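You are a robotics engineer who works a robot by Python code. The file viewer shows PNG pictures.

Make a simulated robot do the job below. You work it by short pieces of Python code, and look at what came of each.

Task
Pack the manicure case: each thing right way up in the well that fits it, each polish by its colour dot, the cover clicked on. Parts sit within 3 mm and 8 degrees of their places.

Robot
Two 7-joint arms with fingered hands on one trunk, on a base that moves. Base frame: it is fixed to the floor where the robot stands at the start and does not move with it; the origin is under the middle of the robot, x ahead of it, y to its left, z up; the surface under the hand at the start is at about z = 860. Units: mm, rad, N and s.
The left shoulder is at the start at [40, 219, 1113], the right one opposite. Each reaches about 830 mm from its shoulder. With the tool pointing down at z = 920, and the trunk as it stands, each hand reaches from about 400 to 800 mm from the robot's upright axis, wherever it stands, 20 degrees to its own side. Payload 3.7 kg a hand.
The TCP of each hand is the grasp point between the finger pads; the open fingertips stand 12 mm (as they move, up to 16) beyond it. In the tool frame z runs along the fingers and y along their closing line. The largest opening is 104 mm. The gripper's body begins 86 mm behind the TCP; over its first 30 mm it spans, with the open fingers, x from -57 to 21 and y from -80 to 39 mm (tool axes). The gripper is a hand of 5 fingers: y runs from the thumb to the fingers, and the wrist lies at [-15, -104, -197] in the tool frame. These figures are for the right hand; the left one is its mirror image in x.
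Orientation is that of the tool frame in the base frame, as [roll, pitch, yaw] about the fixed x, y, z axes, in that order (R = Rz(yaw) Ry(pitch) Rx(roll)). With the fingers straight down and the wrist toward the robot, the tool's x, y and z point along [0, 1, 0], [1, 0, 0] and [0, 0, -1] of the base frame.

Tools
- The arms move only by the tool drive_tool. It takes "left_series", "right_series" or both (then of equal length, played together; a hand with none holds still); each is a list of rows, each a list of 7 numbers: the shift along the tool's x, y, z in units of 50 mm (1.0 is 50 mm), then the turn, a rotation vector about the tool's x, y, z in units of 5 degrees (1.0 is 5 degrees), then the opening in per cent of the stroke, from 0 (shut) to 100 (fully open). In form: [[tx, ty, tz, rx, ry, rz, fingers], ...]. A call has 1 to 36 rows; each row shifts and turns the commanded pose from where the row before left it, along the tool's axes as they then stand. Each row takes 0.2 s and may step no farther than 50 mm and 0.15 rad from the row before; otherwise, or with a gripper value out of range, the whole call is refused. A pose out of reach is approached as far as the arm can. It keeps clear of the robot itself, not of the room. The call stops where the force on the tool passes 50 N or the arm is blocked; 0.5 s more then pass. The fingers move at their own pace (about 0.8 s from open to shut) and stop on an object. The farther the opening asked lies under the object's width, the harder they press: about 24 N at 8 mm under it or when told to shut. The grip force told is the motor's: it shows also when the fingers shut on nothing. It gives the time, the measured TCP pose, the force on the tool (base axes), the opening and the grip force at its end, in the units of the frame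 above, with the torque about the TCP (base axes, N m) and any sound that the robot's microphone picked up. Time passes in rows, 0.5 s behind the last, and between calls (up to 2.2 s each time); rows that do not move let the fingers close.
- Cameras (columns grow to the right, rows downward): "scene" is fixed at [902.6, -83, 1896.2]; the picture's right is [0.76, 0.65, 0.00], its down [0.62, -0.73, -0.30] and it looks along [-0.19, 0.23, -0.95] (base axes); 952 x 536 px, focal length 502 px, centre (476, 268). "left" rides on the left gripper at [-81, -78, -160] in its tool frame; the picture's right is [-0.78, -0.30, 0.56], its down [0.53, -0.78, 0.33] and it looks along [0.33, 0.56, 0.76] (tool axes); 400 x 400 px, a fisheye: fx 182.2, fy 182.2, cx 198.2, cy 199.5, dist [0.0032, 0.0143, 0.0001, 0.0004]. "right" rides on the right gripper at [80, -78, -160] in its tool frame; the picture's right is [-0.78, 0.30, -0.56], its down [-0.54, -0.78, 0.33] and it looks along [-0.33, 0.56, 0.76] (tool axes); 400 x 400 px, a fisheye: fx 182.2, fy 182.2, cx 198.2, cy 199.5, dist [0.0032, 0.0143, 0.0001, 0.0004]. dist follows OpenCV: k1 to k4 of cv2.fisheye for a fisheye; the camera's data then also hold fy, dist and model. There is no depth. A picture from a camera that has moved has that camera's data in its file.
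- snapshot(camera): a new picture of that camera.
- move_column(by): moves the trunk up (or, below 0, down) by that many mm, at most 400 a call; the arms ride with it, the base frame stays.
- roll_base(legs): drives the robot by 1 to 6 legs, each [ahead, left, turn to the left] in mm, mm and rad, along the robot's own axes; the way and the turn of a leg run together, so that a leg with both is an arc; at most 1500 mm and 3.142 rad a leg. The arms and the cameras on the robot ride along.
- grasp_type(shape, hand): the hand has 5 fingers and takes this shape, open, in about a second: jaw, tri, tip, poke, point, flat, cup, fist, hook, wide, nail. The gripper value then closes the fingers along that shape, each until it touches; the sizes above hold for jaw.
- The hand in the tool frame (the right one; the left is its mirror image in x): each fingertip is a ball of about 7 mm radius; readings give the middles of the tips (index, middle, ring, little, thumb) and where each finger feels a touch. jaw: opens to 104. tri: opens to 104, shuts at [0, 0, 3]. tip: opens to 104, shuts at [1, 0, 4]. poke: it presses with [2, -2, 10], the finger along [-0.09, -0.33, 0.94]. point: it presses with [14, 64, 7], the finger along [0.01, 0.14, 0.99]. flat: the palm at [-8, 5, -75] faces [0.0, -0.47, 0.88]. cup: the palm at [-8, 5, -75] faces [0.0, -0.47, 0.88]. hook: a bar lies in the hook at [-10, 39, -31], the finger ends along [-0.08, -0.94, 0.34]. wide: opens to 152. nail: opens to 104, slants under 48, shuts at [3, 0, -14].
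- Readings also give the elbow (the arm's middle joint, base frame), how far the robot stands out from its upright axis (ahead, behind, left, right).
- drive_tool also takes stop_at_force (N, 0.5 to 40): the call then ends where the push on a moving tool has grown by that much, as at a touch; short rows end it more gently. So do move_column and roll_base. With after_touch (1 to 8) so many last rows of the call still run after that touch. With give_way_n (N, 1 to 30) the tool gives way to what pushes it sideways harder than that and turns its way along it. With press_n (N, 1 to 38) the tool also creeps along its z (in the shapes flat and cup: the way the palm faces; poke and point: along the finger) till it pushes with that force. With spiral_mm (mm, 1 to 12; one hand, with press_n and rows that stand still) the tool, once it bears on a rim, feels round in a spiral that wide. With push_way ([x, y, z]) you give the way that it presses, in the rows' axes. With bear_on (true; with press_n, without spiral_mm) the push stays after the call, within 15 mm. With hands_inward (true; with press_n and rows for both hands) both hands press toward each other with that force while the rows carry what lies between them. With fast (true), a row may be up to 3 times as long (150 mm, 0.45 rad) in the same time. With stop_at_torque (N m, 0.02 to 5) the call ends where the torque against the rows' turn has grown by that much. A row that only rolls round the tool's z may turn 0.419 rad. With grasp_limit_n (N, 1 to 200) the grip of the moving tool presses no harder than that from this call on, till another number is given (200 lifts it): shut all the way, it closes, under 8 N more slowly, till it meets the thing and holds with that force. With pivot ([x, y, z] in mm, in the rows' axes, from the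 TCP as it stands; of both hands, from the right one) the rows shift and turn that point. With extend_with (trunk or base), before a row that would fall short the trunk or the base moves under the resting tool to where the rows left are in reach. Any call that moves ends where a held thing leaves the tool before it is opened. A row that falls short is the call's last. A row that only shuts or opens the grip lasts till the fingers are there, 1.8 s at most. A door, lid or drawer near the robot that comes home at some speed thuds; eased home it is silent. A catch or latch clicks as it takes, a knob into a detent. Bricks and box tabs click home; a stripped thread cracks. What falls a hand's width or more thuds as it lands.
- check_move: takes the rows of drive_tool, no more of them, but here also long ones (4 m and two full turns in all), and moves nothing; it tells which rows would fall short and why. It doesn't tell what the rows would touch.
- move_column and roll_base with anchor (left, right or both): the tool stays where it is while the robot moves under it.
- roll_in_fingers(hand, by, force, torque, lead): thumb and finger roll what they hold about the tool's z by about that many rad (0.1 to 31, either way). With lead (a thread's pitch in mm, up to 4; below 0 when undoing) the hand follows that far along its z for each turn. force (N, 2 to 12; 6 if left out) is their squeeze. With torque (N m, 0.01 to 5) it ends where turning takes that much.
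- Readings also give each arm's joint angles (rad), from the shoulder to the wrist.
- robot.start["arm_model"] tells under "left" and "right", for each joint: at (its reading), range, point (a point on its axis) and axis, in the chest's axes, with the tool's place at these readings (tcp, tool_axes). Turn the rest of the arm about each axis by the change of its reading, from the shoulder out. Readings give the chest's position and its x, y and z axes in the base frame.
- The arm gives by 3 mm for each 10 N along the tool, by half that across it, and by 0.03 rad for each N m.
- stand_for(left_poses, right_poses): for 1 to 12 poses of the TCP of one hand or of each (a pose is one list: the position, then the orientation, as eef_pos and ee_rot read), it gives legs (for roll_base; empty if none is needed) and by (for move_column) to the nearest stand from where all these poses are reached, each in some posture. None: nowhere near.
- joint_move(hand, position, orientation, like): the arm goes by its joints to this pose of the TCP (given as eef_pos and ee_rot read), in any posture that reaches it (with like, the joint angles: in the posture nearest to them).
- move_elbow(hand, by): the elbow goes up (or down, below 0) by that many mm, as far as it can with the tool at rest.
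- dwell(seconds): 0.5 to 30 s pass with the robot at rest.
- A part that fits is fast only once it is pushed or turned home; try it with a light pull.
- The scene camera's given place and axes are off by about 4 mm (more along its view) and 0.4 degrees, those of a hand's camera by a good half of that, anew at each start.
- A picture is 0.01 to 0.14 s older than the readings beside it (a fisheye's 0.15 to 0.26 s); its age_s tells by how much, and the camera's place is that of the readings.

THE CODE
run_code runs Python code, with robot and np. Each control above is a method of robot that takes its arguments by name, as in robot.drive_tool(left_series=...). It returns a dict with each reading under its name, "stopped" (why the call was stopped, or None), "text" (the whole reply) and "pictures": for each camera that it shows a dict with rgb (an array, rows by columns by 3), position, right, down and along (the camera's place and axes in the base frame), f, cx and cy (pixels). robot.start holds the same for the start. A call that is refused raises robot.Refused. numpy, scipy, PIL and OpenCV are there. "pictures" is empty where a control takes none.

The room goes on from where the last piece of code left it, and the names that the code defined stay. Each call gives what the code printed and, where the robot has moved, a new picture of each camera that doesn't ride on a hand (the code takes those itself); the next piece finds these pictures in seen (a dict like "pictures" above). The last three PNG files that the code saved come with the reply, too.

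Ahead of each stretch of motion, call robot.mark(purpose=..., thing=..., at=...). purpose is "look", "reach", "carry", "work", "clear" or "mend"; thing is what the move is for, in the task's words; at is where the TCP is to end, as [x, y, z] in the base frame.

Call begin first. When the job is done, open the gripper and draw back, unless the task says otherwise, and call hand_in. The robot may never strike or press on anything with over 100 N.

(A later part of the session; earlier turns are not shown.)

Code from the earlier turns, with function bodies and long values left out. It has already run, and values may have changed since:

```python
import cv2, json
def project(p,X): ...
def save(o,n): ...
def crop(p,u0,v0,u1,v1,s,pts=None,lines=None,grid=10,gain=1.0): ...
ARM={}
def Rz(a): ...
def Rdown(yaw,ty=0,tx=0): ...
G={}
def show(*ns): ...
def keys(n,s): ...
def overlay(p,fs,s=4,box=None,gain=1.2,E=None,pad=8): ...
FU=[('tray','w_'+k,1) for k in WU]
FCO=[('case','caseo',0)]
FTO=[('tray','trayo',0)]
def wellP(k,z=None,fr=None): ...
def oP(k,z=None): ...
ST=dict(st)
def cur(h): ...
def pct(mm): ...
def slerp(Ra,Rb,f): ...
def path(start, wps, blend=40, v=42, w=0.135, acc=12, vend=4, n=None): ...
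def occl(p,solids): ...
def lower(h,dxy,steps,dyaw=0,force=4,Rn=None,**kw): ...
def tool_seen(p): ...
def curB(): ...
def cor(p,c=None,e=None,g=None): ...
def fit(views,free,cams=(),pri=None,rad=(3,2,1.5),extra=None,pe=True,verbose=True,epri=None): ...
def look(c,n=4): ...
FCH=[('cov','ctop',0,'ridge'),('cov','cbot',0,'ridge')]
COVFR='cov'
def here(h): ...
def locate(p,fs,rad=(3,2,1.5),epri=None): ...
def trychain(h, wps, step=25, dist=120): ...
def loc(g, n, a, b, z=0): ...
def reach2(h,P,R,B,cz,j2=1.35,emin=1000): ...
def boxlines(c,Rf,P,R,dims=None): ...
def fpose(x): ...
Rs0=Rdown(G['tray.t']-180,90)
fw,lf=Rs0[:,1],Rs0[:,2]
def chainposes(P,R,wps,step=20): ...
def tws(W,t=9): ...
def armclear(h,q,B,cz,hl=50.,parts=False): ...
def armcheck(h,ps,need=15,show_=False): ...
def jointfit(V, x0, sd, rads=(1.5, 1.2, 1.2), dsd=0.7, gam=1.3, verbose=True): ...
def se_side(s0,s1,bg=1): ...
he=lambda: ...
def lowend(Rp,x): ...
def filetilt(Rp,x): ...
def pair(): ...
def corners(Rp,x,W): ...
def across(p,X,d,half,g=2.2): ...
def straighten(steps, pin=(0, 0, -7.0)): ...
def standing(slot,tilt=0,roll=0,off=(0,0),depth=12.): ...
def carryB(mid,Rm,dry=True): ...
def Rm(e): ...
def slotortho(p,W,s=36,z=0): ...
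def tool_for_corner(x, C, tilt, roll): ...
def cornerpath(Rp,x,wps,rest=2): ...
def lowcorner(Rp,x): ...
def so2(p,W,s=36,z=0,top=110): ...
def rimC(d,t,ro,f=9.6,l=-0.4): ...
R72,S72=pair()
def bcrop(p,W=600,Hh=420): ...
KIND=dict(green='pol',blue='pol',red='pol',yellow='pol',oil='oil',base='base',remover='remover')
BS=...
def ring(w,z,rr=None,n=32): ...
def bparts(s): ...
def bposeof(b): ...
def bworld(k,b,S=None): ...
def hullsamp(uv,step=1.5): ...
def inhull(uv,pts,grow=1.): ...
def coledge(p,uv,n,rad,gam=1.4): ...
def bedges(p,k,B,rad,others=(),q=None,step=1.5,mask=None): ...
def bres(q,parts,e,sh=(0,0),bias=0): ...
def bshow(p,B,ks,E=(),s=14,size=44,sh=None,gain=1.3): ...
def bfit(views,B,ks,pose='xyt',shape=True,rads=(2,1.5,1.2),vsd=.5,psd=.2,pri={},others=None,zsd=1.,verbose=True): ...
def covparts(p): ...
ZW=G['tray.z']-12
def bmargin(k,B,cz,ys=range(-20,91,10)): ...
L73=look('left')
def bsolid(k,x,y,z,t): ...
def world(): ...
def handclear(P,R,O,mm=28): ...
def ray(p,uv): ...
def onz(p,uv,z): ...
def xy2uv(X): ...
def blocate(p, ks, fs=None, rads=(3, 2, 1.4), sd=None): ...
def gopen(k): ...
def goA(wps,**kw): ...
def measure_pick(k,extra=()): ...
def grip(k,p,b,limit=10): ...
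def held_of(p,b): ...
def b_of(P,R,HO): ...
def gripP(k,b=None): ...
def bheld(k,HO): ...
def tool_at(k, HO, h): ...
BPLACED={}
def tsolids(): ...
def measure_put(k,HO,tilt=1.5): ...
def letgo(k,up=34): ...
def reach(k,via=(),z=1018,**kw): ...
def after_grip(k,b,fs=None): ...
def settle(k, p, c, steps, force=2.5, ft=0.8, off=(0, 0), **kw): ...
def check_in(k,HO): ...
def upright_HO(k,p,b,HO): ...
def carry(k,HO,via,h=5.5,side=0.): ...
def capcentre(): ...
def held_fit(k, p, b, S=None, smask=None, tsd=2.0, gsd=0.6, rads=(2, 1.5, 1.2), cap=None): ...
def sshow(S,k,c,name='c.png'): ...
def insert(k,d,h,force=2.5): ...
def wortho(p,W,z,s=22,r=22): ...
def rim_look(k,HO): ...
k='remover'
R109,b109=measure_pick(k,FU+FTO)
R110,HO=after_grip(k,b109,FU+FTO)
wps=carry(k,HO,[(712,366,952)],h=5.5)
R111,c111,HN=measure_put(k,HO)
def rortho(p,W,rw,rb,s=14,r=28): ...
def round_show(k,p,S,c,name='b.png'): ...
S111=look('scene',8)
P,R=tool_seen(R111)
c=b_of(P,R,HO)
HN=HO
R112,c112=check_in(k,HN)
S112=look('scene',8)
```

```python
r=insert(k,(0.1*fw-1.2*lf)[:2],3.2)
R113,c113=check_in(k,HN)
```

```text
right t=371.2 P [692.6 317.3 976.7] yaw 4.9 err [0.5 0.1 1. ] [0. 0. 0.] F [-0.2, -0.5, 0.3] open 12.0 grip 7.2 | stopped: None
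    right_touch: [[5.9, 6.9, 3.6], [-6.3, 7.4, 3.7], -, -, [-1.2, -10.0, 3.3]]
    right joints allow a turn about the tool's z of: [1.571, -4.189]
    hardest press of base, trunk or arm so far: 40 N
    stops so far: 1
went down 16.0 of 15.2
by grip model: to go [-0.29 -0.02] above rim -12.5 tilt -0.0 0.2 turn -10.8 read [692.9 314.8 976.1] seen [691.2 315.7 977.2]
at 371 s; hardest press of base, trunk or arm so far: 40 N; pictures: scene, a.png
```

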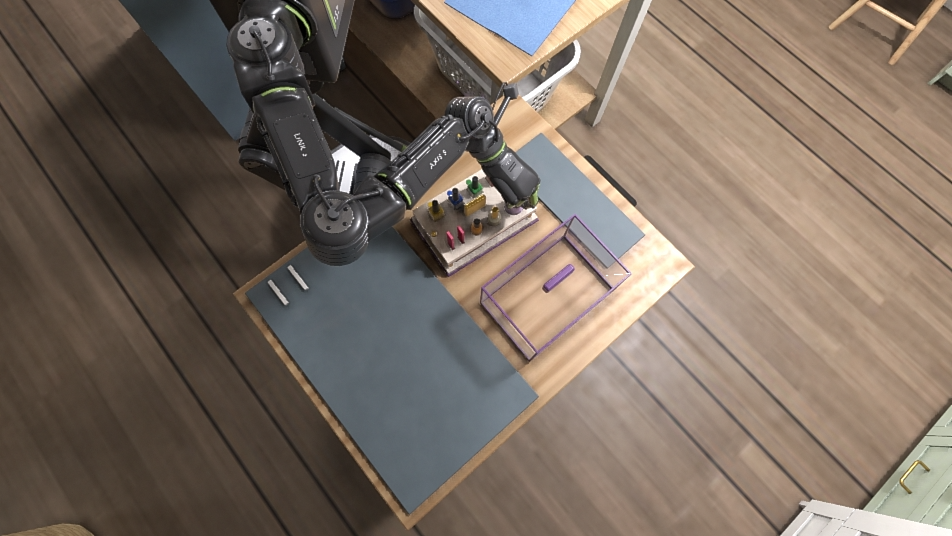

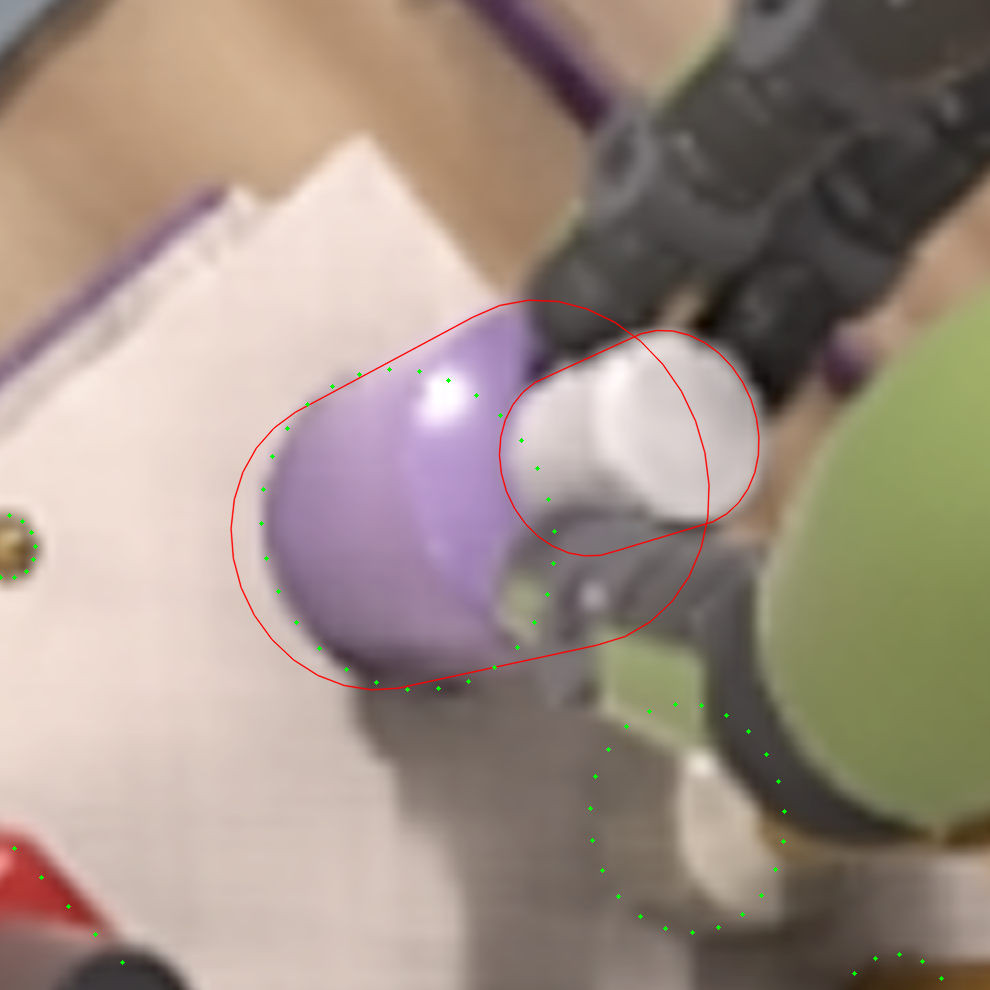

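```python
z0=cur('right')[0][2]
r=lower('right',[0,0],[0.8,0.7,0.5],force=2.0);print('went down %.1f'%(z0-cur('right')[0][2]))
letgo('remover',up=42)
S114=look('scene',10);R114=look('right',6)
q=cor(S114);ln=standing('slot1')+standing('slot2')
im=crop(q,405,150,550,285,8,gain=1.2,lines=ln)
for n,b in BPLACED.items():
    for X in bworld(n,dict(b,z=ZW+(1.2 if KIND[n]=='pol' else 0))):
        u=cv2.convexHull(project(q,X).astype(np.float32))[:,0];cv2.polylines(im,[(((u-[405,150])*8-.5)*16).round().astype(np.int32)],True,(255,0,0),1,cv2.LINE_AA,4)
save(im,'a.png');save(crop(cor(R114),60,150,330,400,4.5,gain=1.2,grid=0),'b.png')
B=curB();cz=ST['chest position'][2]
for nm,P,y in[('cover',(862,224),-10.8),('mid',(745,240),-13),('case',(631,258),-16.4)]:
    print(nm,[round(float(reach2('right',[*P,z],Rdown(y),B,cz)),2) for z in(1000,1030,1080,1120,1150,1170)])
```

```text
right t=372.4 P [692.3 316.6 975.7] yaw 4.8 err [-0.3 -0.7  1. ] [ 0.04  0.18 -0.11] F [-0.9, 1.0, 0.6] open 12.1 grip 7.6 | stopped: stopped in row 4 (right hand): the force on the tool changed by as much as was asked; the commanded pose now lies on the row's line, as far along as the tool got
    right_touch: [[6.2, 6.7, 2.1], [-5.9, 7.6, 2.5], -, -, [-1.8, -10.6, 2.4]]
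    right joints allow a turn about the tool's z of: [1.571, -4.189]
    hardest press of base, trunk or arm so far: 40 N
    stops so far: 1
    stopped in row 4 (right hand): the force on the tool changed by as much as was asked; the commanded pose now lies on the row's line, as far along as the tool got
went down 1.0
right t=374.7 P [ 692.4  315.7 1016.7] yaw 4.8 err [ 0.1 -0.9 -1. ] [0. 0. 0.] F [0.0, -0.3, 0.4] open 29.2 grip 0.2 | stopped: None
    right joints allow a turn about the tool's z of: [1.745, -4.014]
    hardest press of base, trunk or arm so far: 40 N
    stops so far: 1
cover [0.47, 0.43, 0.41, 0.43, 0.44, 0.45]
mid [0.33, 0.33, 0.33, 0.35, 0.36, 0.38]
case [0.16, 0.15, 0.17, 0.21, 0.25, 0.28]
at 375 s; hardest press of base, trunk or arm so far: 40 N; pictures: scene, a.png, b.png
```

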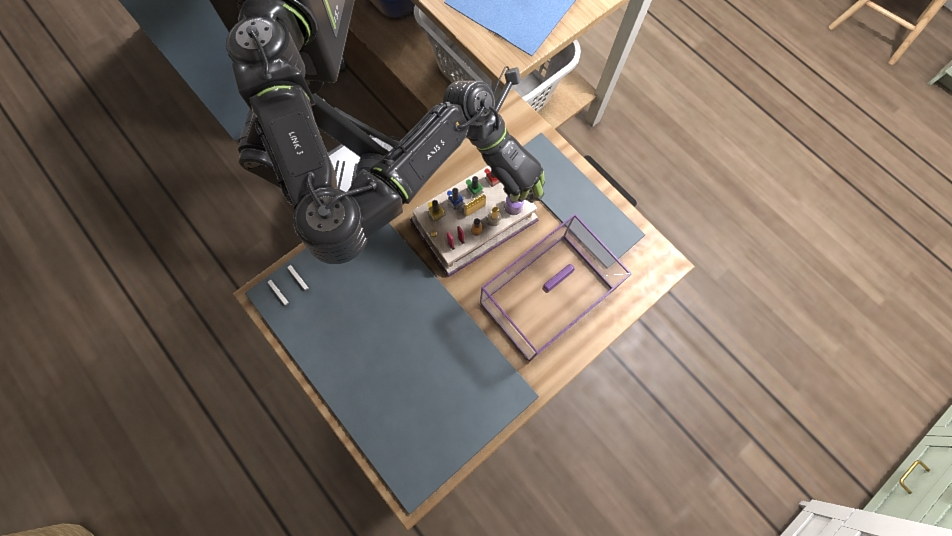

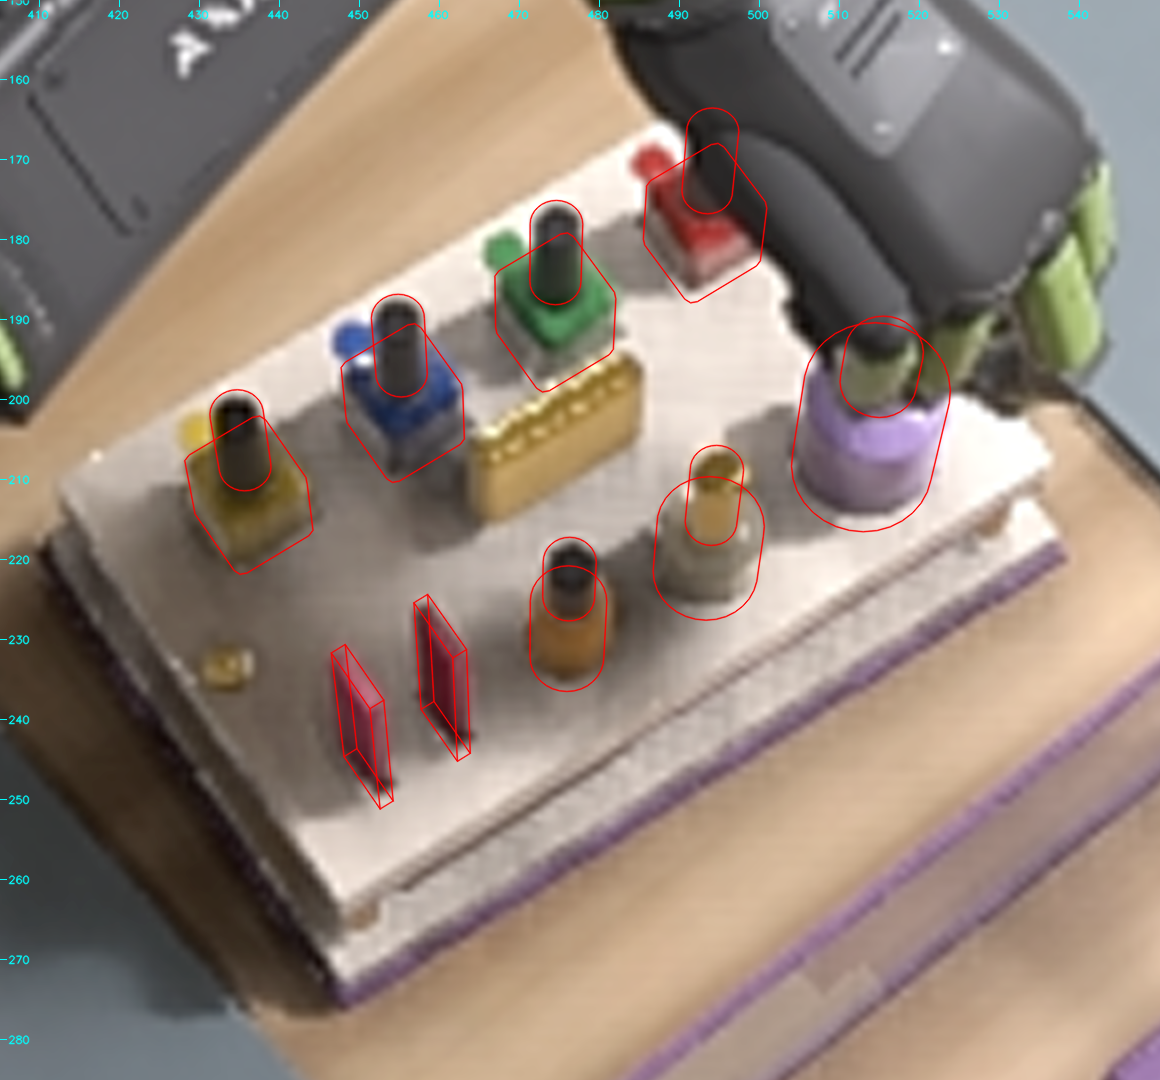

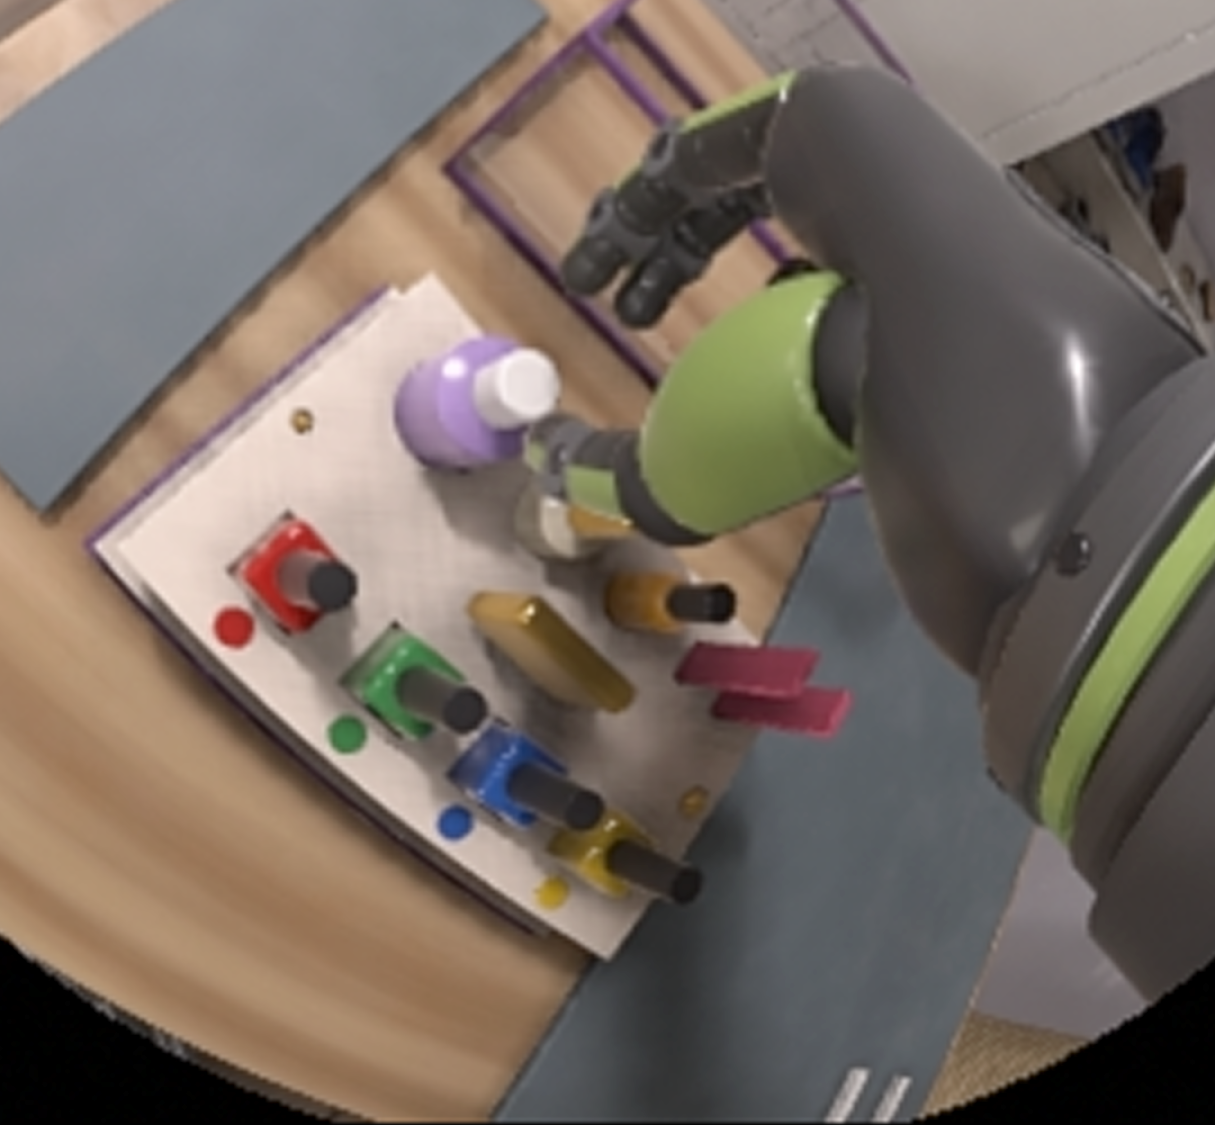

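```python
print(FCO,FCH,COVFR,FTO,sep='\n')
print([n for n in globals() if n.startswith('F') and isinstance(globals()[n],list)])
for f in FCO+FCH+FTO: show(f[1])
show('cov','case','cov0','tray')
print(sorted(set(k.split('.')[0] for k in G)))
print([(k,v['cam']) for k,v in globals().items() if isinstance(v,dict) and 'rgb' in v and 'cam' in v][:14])
S0p=robot.start['pictures']['scene'];S0p=dict(S0p,cam='scene')
save(np.hstack([crop(cor(S0p),395,130,565,290,5,gain=1.2),crop(cor(S114),470,205,640,365,5,gain=1.2)]),'a.png')
```

```text
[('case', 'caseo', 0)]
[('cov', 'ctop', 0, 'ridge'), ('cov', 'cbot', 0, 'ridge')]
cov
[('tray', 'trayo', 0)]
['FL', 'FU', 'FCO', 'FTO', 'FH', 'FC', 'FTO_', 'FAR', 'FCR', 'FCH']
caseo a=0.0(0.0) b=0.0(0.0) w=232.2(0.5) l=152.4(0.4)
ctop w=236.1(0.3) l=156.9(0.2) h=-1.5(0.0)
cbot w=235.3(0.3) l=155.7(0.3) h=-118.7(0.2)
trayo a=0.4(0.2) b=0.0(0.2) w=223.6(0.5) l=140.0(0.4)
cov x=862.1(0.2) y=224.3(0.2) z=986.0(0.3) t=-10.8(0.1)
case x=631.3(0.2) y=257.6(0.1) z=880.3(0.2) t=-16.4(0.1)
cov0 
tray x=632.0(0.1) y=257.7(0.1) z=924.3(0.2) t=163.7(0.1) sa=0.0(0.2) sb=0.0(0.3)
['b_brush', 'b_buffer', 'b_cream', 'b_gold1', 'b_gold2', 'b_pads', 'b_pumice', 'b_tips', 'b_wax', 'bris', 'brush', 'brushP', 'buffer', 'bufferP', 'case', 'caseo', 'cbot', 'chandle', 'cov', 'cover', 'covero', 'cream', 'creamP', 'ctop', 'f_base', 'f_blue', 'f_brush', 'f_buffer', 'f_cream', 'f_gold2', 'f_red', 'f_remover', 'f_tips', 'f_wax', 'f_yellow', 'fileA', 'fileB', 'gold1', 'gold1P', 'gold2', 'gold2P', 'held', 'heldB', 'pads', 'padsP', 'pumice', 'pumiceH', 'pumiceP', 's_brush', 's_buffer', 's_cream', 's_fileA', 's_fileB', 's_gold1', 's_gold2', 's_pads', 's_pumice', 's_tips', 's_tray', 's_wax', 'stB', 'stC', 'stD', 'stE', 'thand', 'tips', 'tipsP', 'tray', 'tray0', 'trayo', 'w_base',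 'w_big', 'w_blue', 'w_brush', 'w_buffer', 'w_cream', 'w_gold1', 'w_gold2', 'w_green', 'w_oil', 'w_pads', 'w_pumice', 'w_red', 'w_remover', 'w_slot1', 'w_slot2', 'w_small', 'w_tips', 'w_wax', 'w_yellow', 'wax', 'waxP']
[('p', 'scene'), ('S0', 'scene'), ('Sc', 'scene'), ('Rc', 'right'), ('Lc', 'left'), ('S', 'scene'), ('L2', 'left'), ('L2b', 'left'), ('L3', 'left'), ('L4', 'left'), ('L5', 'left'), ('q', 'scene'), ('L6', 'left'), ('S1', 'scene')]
at 375 s; hardest press of base, trunk or arm so far: 40 N; pictures: a.png
```

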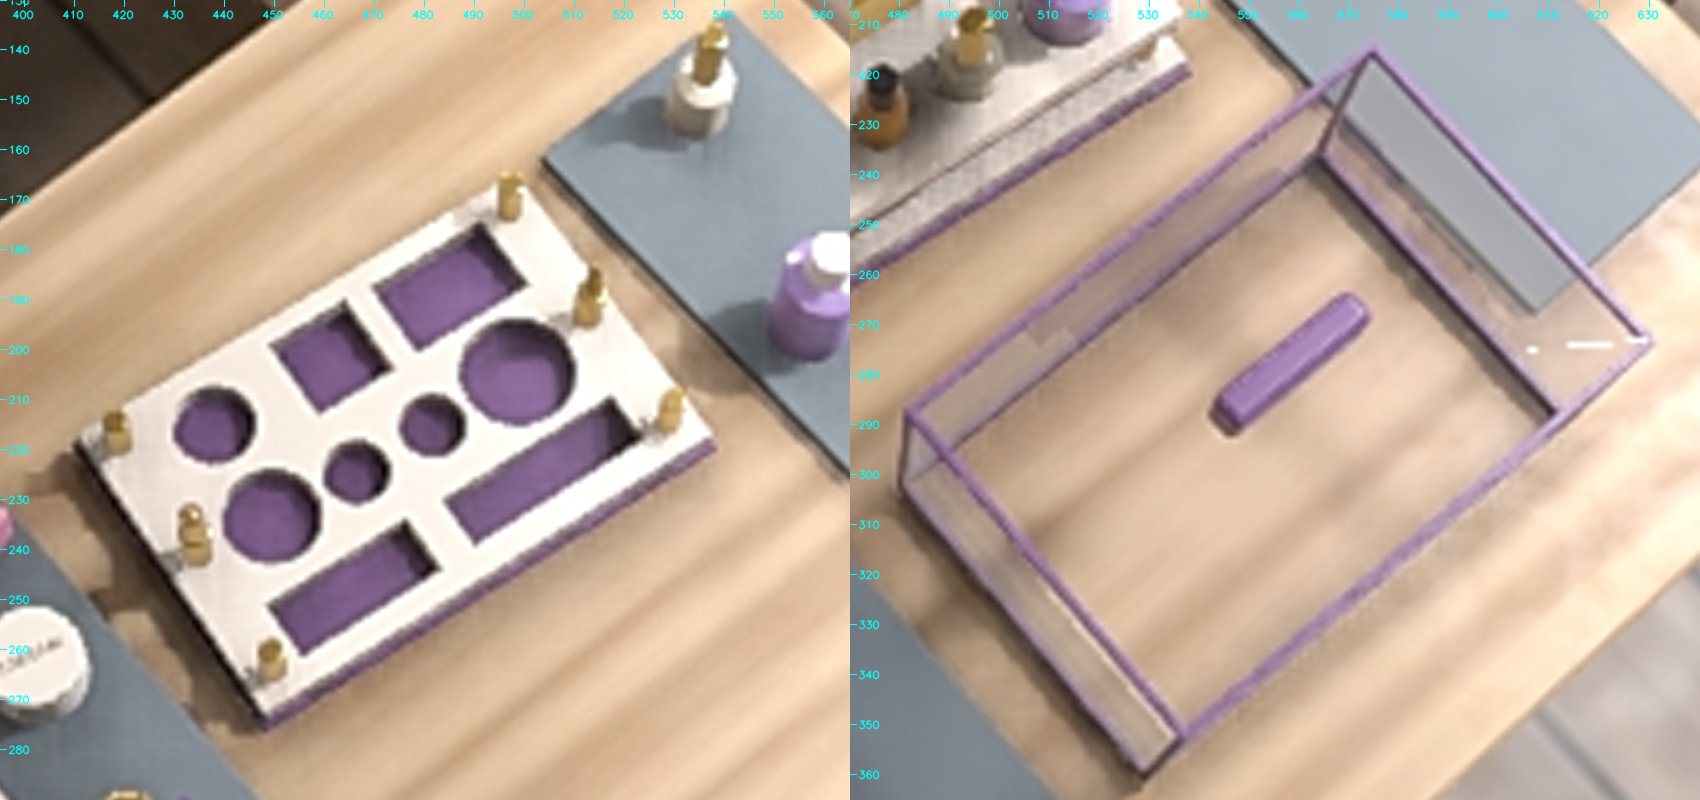

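```python
pics={k:v for k,v in globals().items() if isinstance(v,dict) and 'rgb' in v and 'cam' in v and v['cam']!='scene' and k[0] in 'RL' and k[1:].isdigit()}
def best_views(X,n=6,maxr=185,low=False):
    o=[]
    for k,p in pics.items():
        q=cor(p);uv=project(q,X);d=X-q['position']
        if np.hypot(*(uv-200))<maxr and uv.min()>20 and uv.max()<380 and not ('mask' in p and p['mask'][int(uv[1]),int(uv[0])]): o.append((round(np.linalg.norm(d)),k,round(np.degrees(np.arctan2(-d[2],np.hypot(*d[:2]))))))
    return sorted(o)[:n]
for a,b in[(116,-76),(-116,-76),(116,76),(-116,76),(0,-76),(116,0)]: print((a,b),best_views(loc(G,'case',a,b,-8),8))
for a,b in[(118,-78),(-118,-78),(118,78),(-118,78),(0,-78)]: print('cov',(a,b),best_views(loc(G,'cov',a,b,-118),8))
save(crop(cor(S0p),220,110,700,536,2.6,gain=1.1,grid=0),'a.png')
```

```text
(116, -76) [(195, 'R13', 70), (205, 'R30', 67), (210, 'R12', 72), (215, 'R26', 59), (216, 'R29', 68), (229, 'R25', 61), (240, 'R86', 66), (242, 'L13', 48)]
(-116, -76) [(184, 'L9', 81), (191, 'R9', 74), (196, 'R17', 69), (198, 'L8', 81), (208, 'L5', 59), (209, 'R8', 76), (210, 'R16', 71), (218, 'L11', 54)]
(116, 76) [(225, 'R21', 55), (229, 'R86', 74), (236, 'R20', 56), (237, 'R93', 69), (258, 'R85', 75), (262, 'R98', 57), (263, 'R92', 71), (277, 'R13', 42)]
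(-116, 76) [(212, 'R15', 58), (220, 'L13', 55), (236, 'L12', 56), (237, 'L9', 50), (239, 'R14', 63), (249, 'L8', 52), (256, 'R17', 46), (260, 'R9', 45)]
(0, -76) [(185, 'R26', 82), (186, 'L5', 74), (190, 'L13', 71), (190, 'R17', 75), (194, 'R21', 72), (195, 'R30', 75), (201, 'R25', 82), (204, 'R20', 73)]
(116, 0) [(201, 'R21', 66), (213, 'R20', 67), (221, 'R86', 82), (227, 'R13', 54), (229, 'R30', 55), (236, 'R26', 51), (238, 'L13', 49), (238, 'R29', 58)]
cov (118, -78) [(247, 'R93', 66), (253, 'R98', 62), (256, 'R86', 61), (273, 'R92', 68), (274, 'R21', 43), (280, 'R76', 53), (281, 'R97', 64), (284, 'R20', 45)]
cov (-118, -78) [(229, 'R10', 74), (237, 'R23', 66), (270, 'L13', 43), (273, 'R15', 42), (284, 'L12', 45), (294, 'R14', 48), (299, 'R50', 43), (300, 'R49', 49)]
cov (118, 78) [(346, 'R4', 62), (359, 'R86', 39), (379, 'R85', 42), (395, 'R21', 28), (402, 'R20', 30), (420, 'L13', 26), (430, 'L12', 28), (430, 'R22', 36)]
cov (-118, 78) [(195, 'R7', 72), (207, 'R11', 64), (231, 'R6', 75), (239, 'R10', 67), (241, 'R24', 49), (269, 'R23', 54), (333, 'R28', 34), (351, 'R27', 38)]
cov (0, -78) [(263, 'R21', 46), (264, 'L13', 44), (272, 'R20', 47), (279, 'L12', 46), (300, 'R93', 49), (313, 'R22', 54), (315, 'R4', 75), (317, 'R26', 36)]
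at 375 s; hardest press of base, trunk or arm so far: 40 N; pictures: a.png
```

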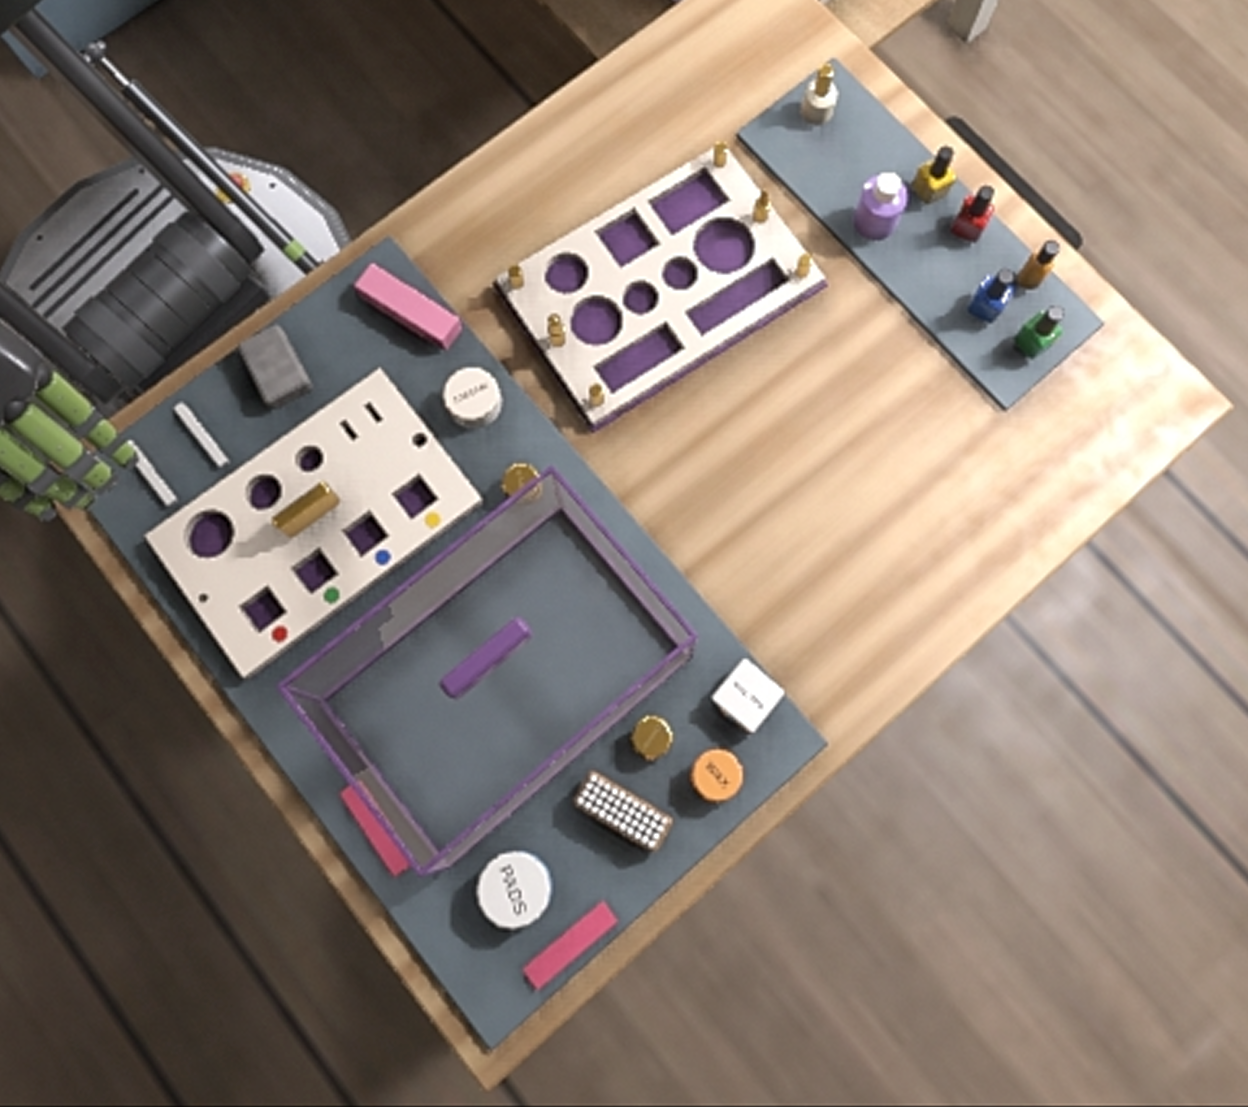

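```python
def rectl(fr,w,l,z,n=30):
    t=np.linspace(-1,1,n);a=np.r_[t,np.ones(n),-t,-np.ones(n)]*w/2;b=np.r_[-np.ones(n),t,np.ones(n),-t]*l/2;return loc(G,fr,a,b,z)
def ccrop(p,X,lines=None,size=44,s=10,gain=1.4):
    q=cor(p);c=project(q,X);return crop(q,c[0]-size/2,c[1]-size/2,c[0]+size/2+.01,c[1]+size/2+.01,s,gain=gain,grid=0,lines=lines)[:size*s,:size*s]
row1=[ccrop(pics[n],loc(G,'case',a,b,-8)) for n,a,b in[('R13',116,-76),('R9',-116,-76),('R86',116,76),('R93',116,76)]]
row2=[ccrop(pics[n],loc(G,'case',a,b,-8)) for n,a,b in[('R87',-116,-76),('R108',116,-76),('R88',-116,76),('R76',116,76)]]
row3=[ccrop(pics[n],loc(G,'cov',a,b,-118)) for n,a,b in[('R93',118,-78),('R10',-118,-78),('R7',-118,78),('R21',118,-78)]]
save(np.vstack([np.hstack(r) for r in(row1,row2,row3)]),'a.png')
save(np.hstack([ccrop(L73,loc(G,'case',0,-76,10),size=90,s=10),ccrop(R72,loc(G,'case',-116,-60,0),size=90,s=10)]),'b.png')
```

```text
at 375 s; hardest press of base, trunk or arm so far: 40 N; pictures: a.png, b.png
```

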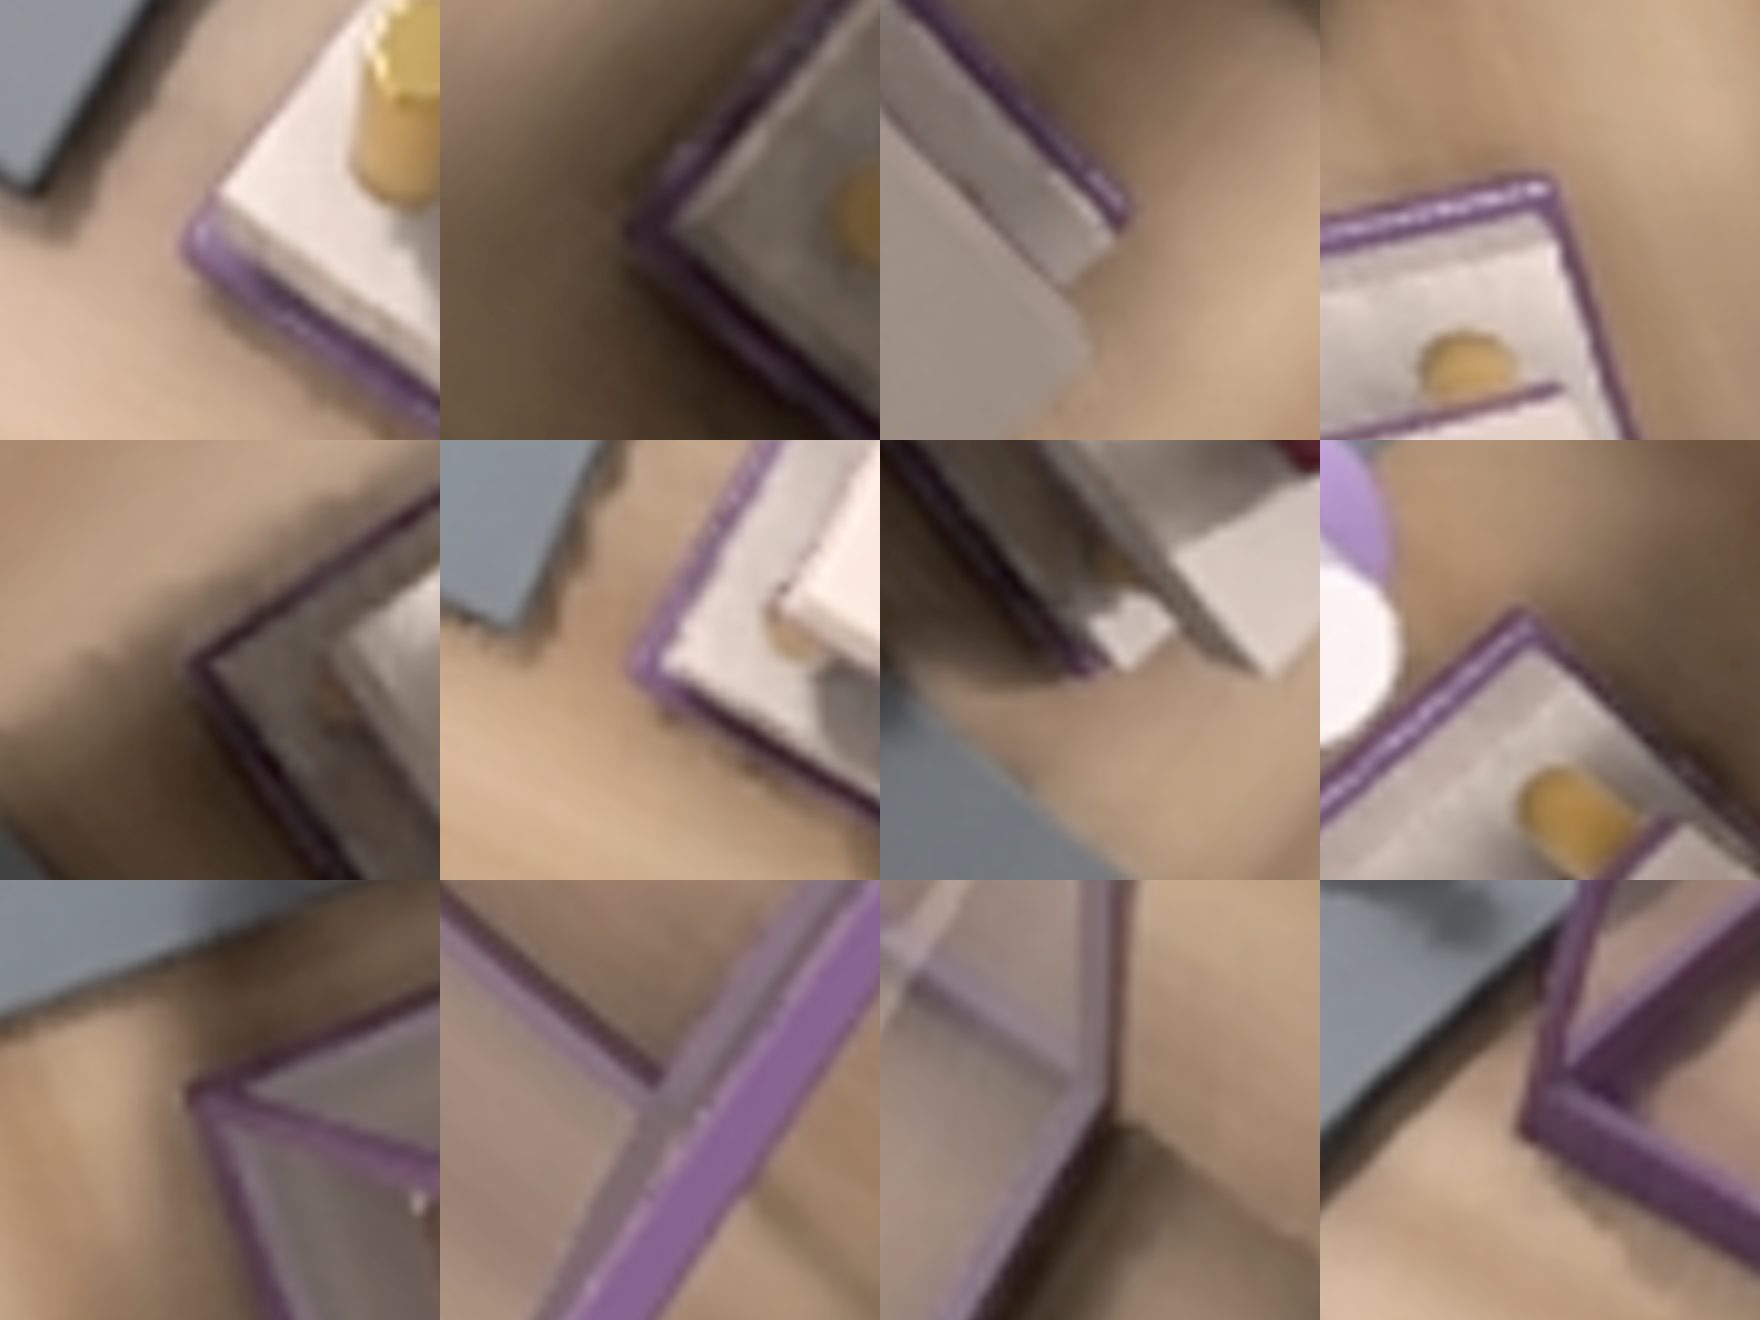

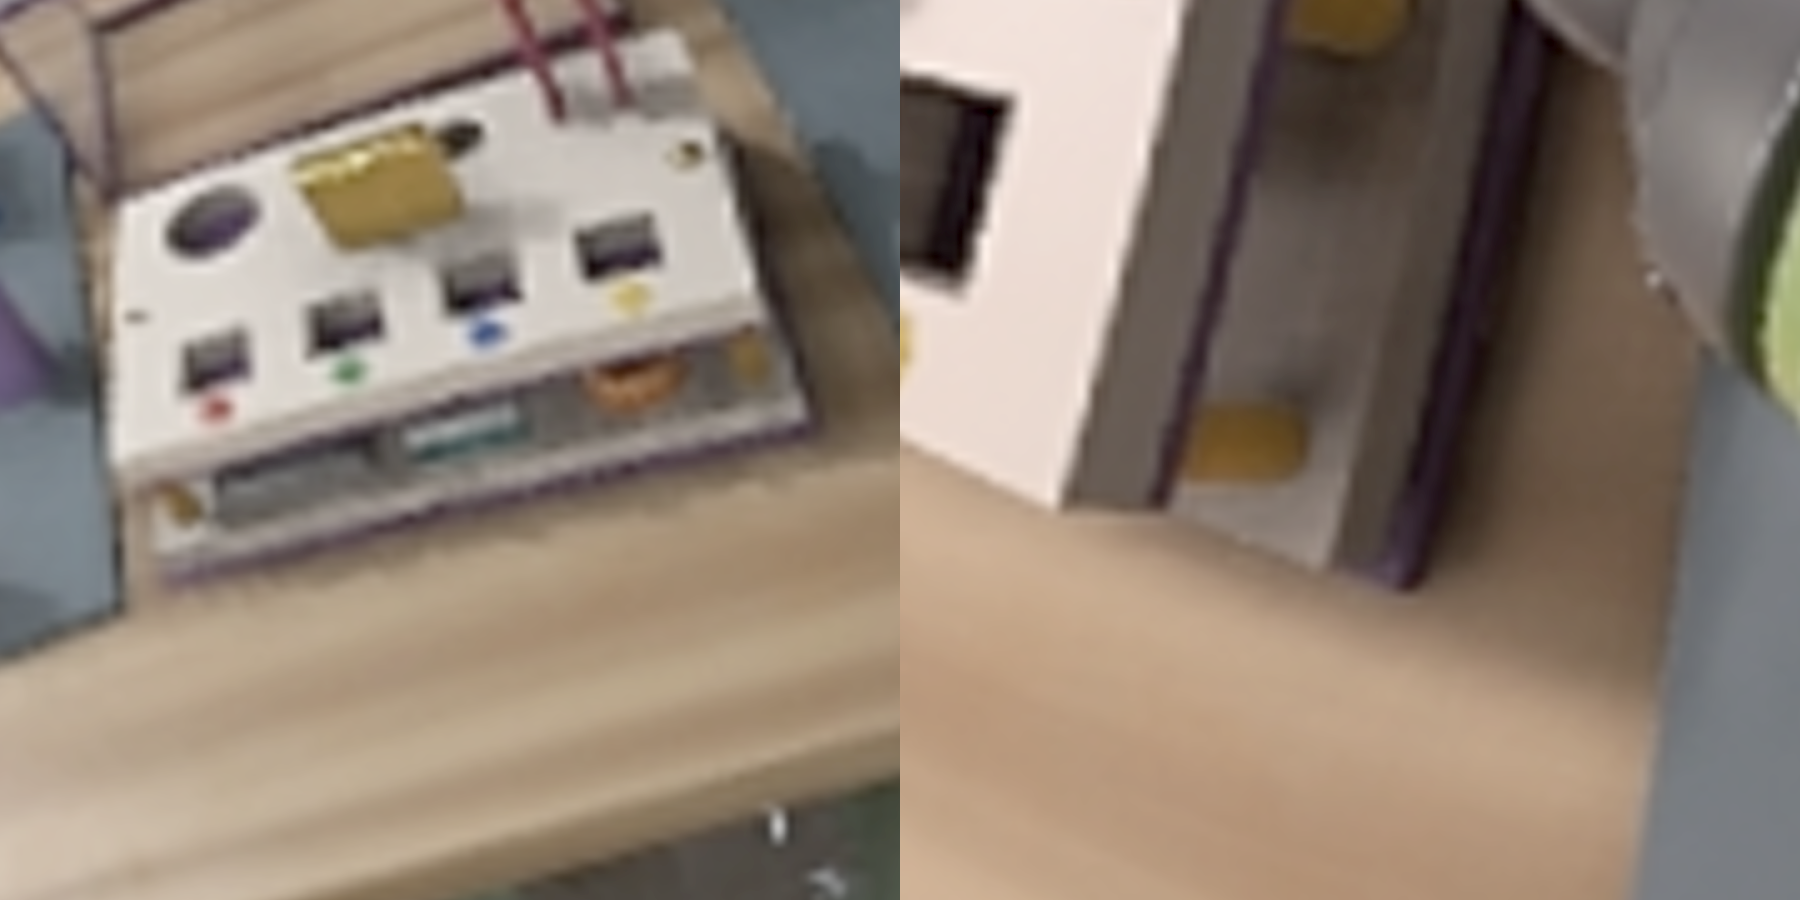

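```python
occl(S114,[]);fit([(S114,FCH)],keys('cov','xyt'),verbose=True);show('cov','chandle','cover','covero')
tc=G['cov.t'];tk=G['case.t'];Pc=oP('cov');Pk=oP('case')
chain=[(np.r_[Pc[:2],1045],Rdown(tc)),(np.r_[Pc[:2],1001],Rdown(tc)),(np.r_[Pc[:2],1150],Rdown(tc)),(np.r_[Pk[:2],1150],Rdown(tk)),(np.r_[Pk[:2],1080],Rdown(tk)),(np.r_[Pk[:2],1002],Rdown(tk))]
trychain('right',chain,dist=50)
P0,R0=here('right');pp=path((P0,R0,30),[(a,b,30) for a,b in chain],blend=1);qs=armcheck('right',pp,need=30)
print(ARM['right']['rng'].round(2).tolist());print(np.array(qs)[::4].round(2))
```

```text
fit [('scene', 151, 0.72)]
cov x=862.1(0.2) y=224.0(0.2) z=986.0(0.3) t=-10.6(0.1)
chandle w=68.0(0.0) l=16.0(0.0) h=25.0(0.0)
cover x=754.7(0.1) y=-72.7(0.1) z=992.6(0.1) t=-9.5(0.1)
covero w=238.0(0.0) l=160.0(0.0)
17 every row is in reach
right fingertips at the last pose, as now bent (base frame): [[654.0, 263.0, 999.0], [649.0, 246.0, 999.0], [617.0, 239.0, 1058.0], [613.0, 228.0, 1065.0], [609.0, 267.0, 1000.0]]
arm clearance (elbow, forearm, wrist) [247. 187. 177.] end [ 1.96  1.1  -2.12  2.36  1.   -1.65  2.14] elbow [ 573.   -7. 1276.] jump 0.19
[[-1.15, 2.97], [-0.4, 2.57], [-2.57, 2.57], [0.03, 2.51], [-2.86, 2.86], [-2.01, 2.01], [-3.0, 3.0]]
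[[ 1.59  1.12 -1.63  2.1   0.9  -1.49  1.55]
 [ 1.62  1.15 -1.61  1.71  0.97 -1.39  1.32]
 [ 1.66  1.11 -1.58  1.5   1.01 -1.4   1.2 ]
 [ 1.82  1.15 -1.49  1.77  1.09 -1.73  1.32]
 [ 2.27  1.1  -1.91  2.28  1.39 -1.85  1.91]
 [ 1.98  1.11 -2.11  2.36  1.03 -1.66  2.13]]
at 375 s; hardest press of base, trunk or arm so far: 40 N; pictures: scene
```

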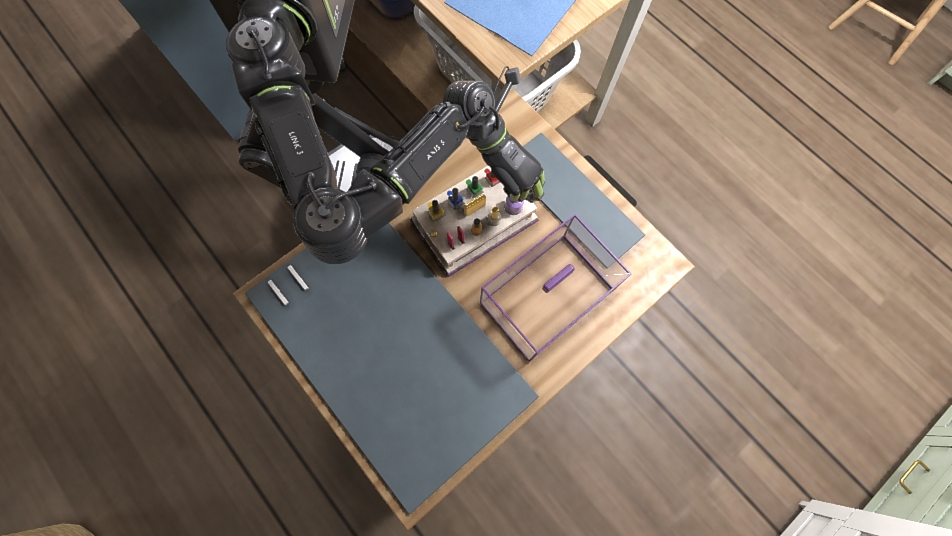

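```python
robot.mark(purpose='reach',thing='cover',at=[Pc[0],Pc[1],1001.])
Rg=Rdown(tc);Pg=np.r_[Pc[:2],G['cov.z']+15]-Rg@[-.3,0,0];P0,R0=here('right')
r=goA([(P0+(Pg-P0)*[.3,.3,0]+[0,0,26],slerp(R0,Rg,.3),pct(32)),(Pg+[-8,4,44],Rg,pct(34)),(Pg+[0,0,30],Rg,pct(34))],blend=[40,20],v=38,acc=10)
R115=look('right',6);occl(R115,tsolids());R115['e']=locate(R115,FCH+FU+FTO)['e'];P,R=tool_seen(R115);print(R115['e'].round(1),P.round(1),here('right')[0].round(1),'to go',(Pg-P).round(1))
q=cor(R115);hb=boxlines([0,0,12.],np.eye(3),oP('cov'),Rz(np.radians(tc+90)),(68,13,24))
save(overlay(R115,FCH+FU+FTO,3.2,box=(0,60,400,400),gain=1.3),'a.png');save(crop(q,160,190,240,270,11,gain=1.3,lines=hb),'b.png')
```

```text
rows 11 clearance [('chandle', (16.0, 10)), ('removercap', (25.7, 0)), ('cover', (33.0, 8)), ('removerbody', (42.3, 0)), ('basecap', (46.3, 0)), ('thandle', (57.6, 0))]
arm clearance (elbow, forearm, wrist) [246. 196. 185.] end [ 1.6   1.11 -1.61  1.51  0.98 -1.33  1.25] elbow [ 580.   -3. 1230.] jump 0.12
right t=377.0 P [ 860.9  228.3 1033.6] yaw -10.5 err [-1.   1.5  2. ] [ 0.06 -0.28  0.13] F [-0.3, 0.2, -0.6] open 32.7 grip 0.1 | stopped: None
    left_mean force: [-0.31, 0.29, -0.29]
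    right_mean force: [0.37, 0.2, -0.1]
    right joints allow a turn about the tool's z of: [1.571, -1.92]
    hardest press of base, trunk or arm so far: 40 N
    stops so far: 1
[-1.9 -1.9 -0.9 -2.   0.4 -1.8] [ 860.3  226.5 1033.4] [ 861.2  225.8 1033. ] to go [  1.8  -2.1 -32.4]
at 377 s; hardest press of base, trunk or arm so far: 40 N; pictures: scene, a.png, b.png
```

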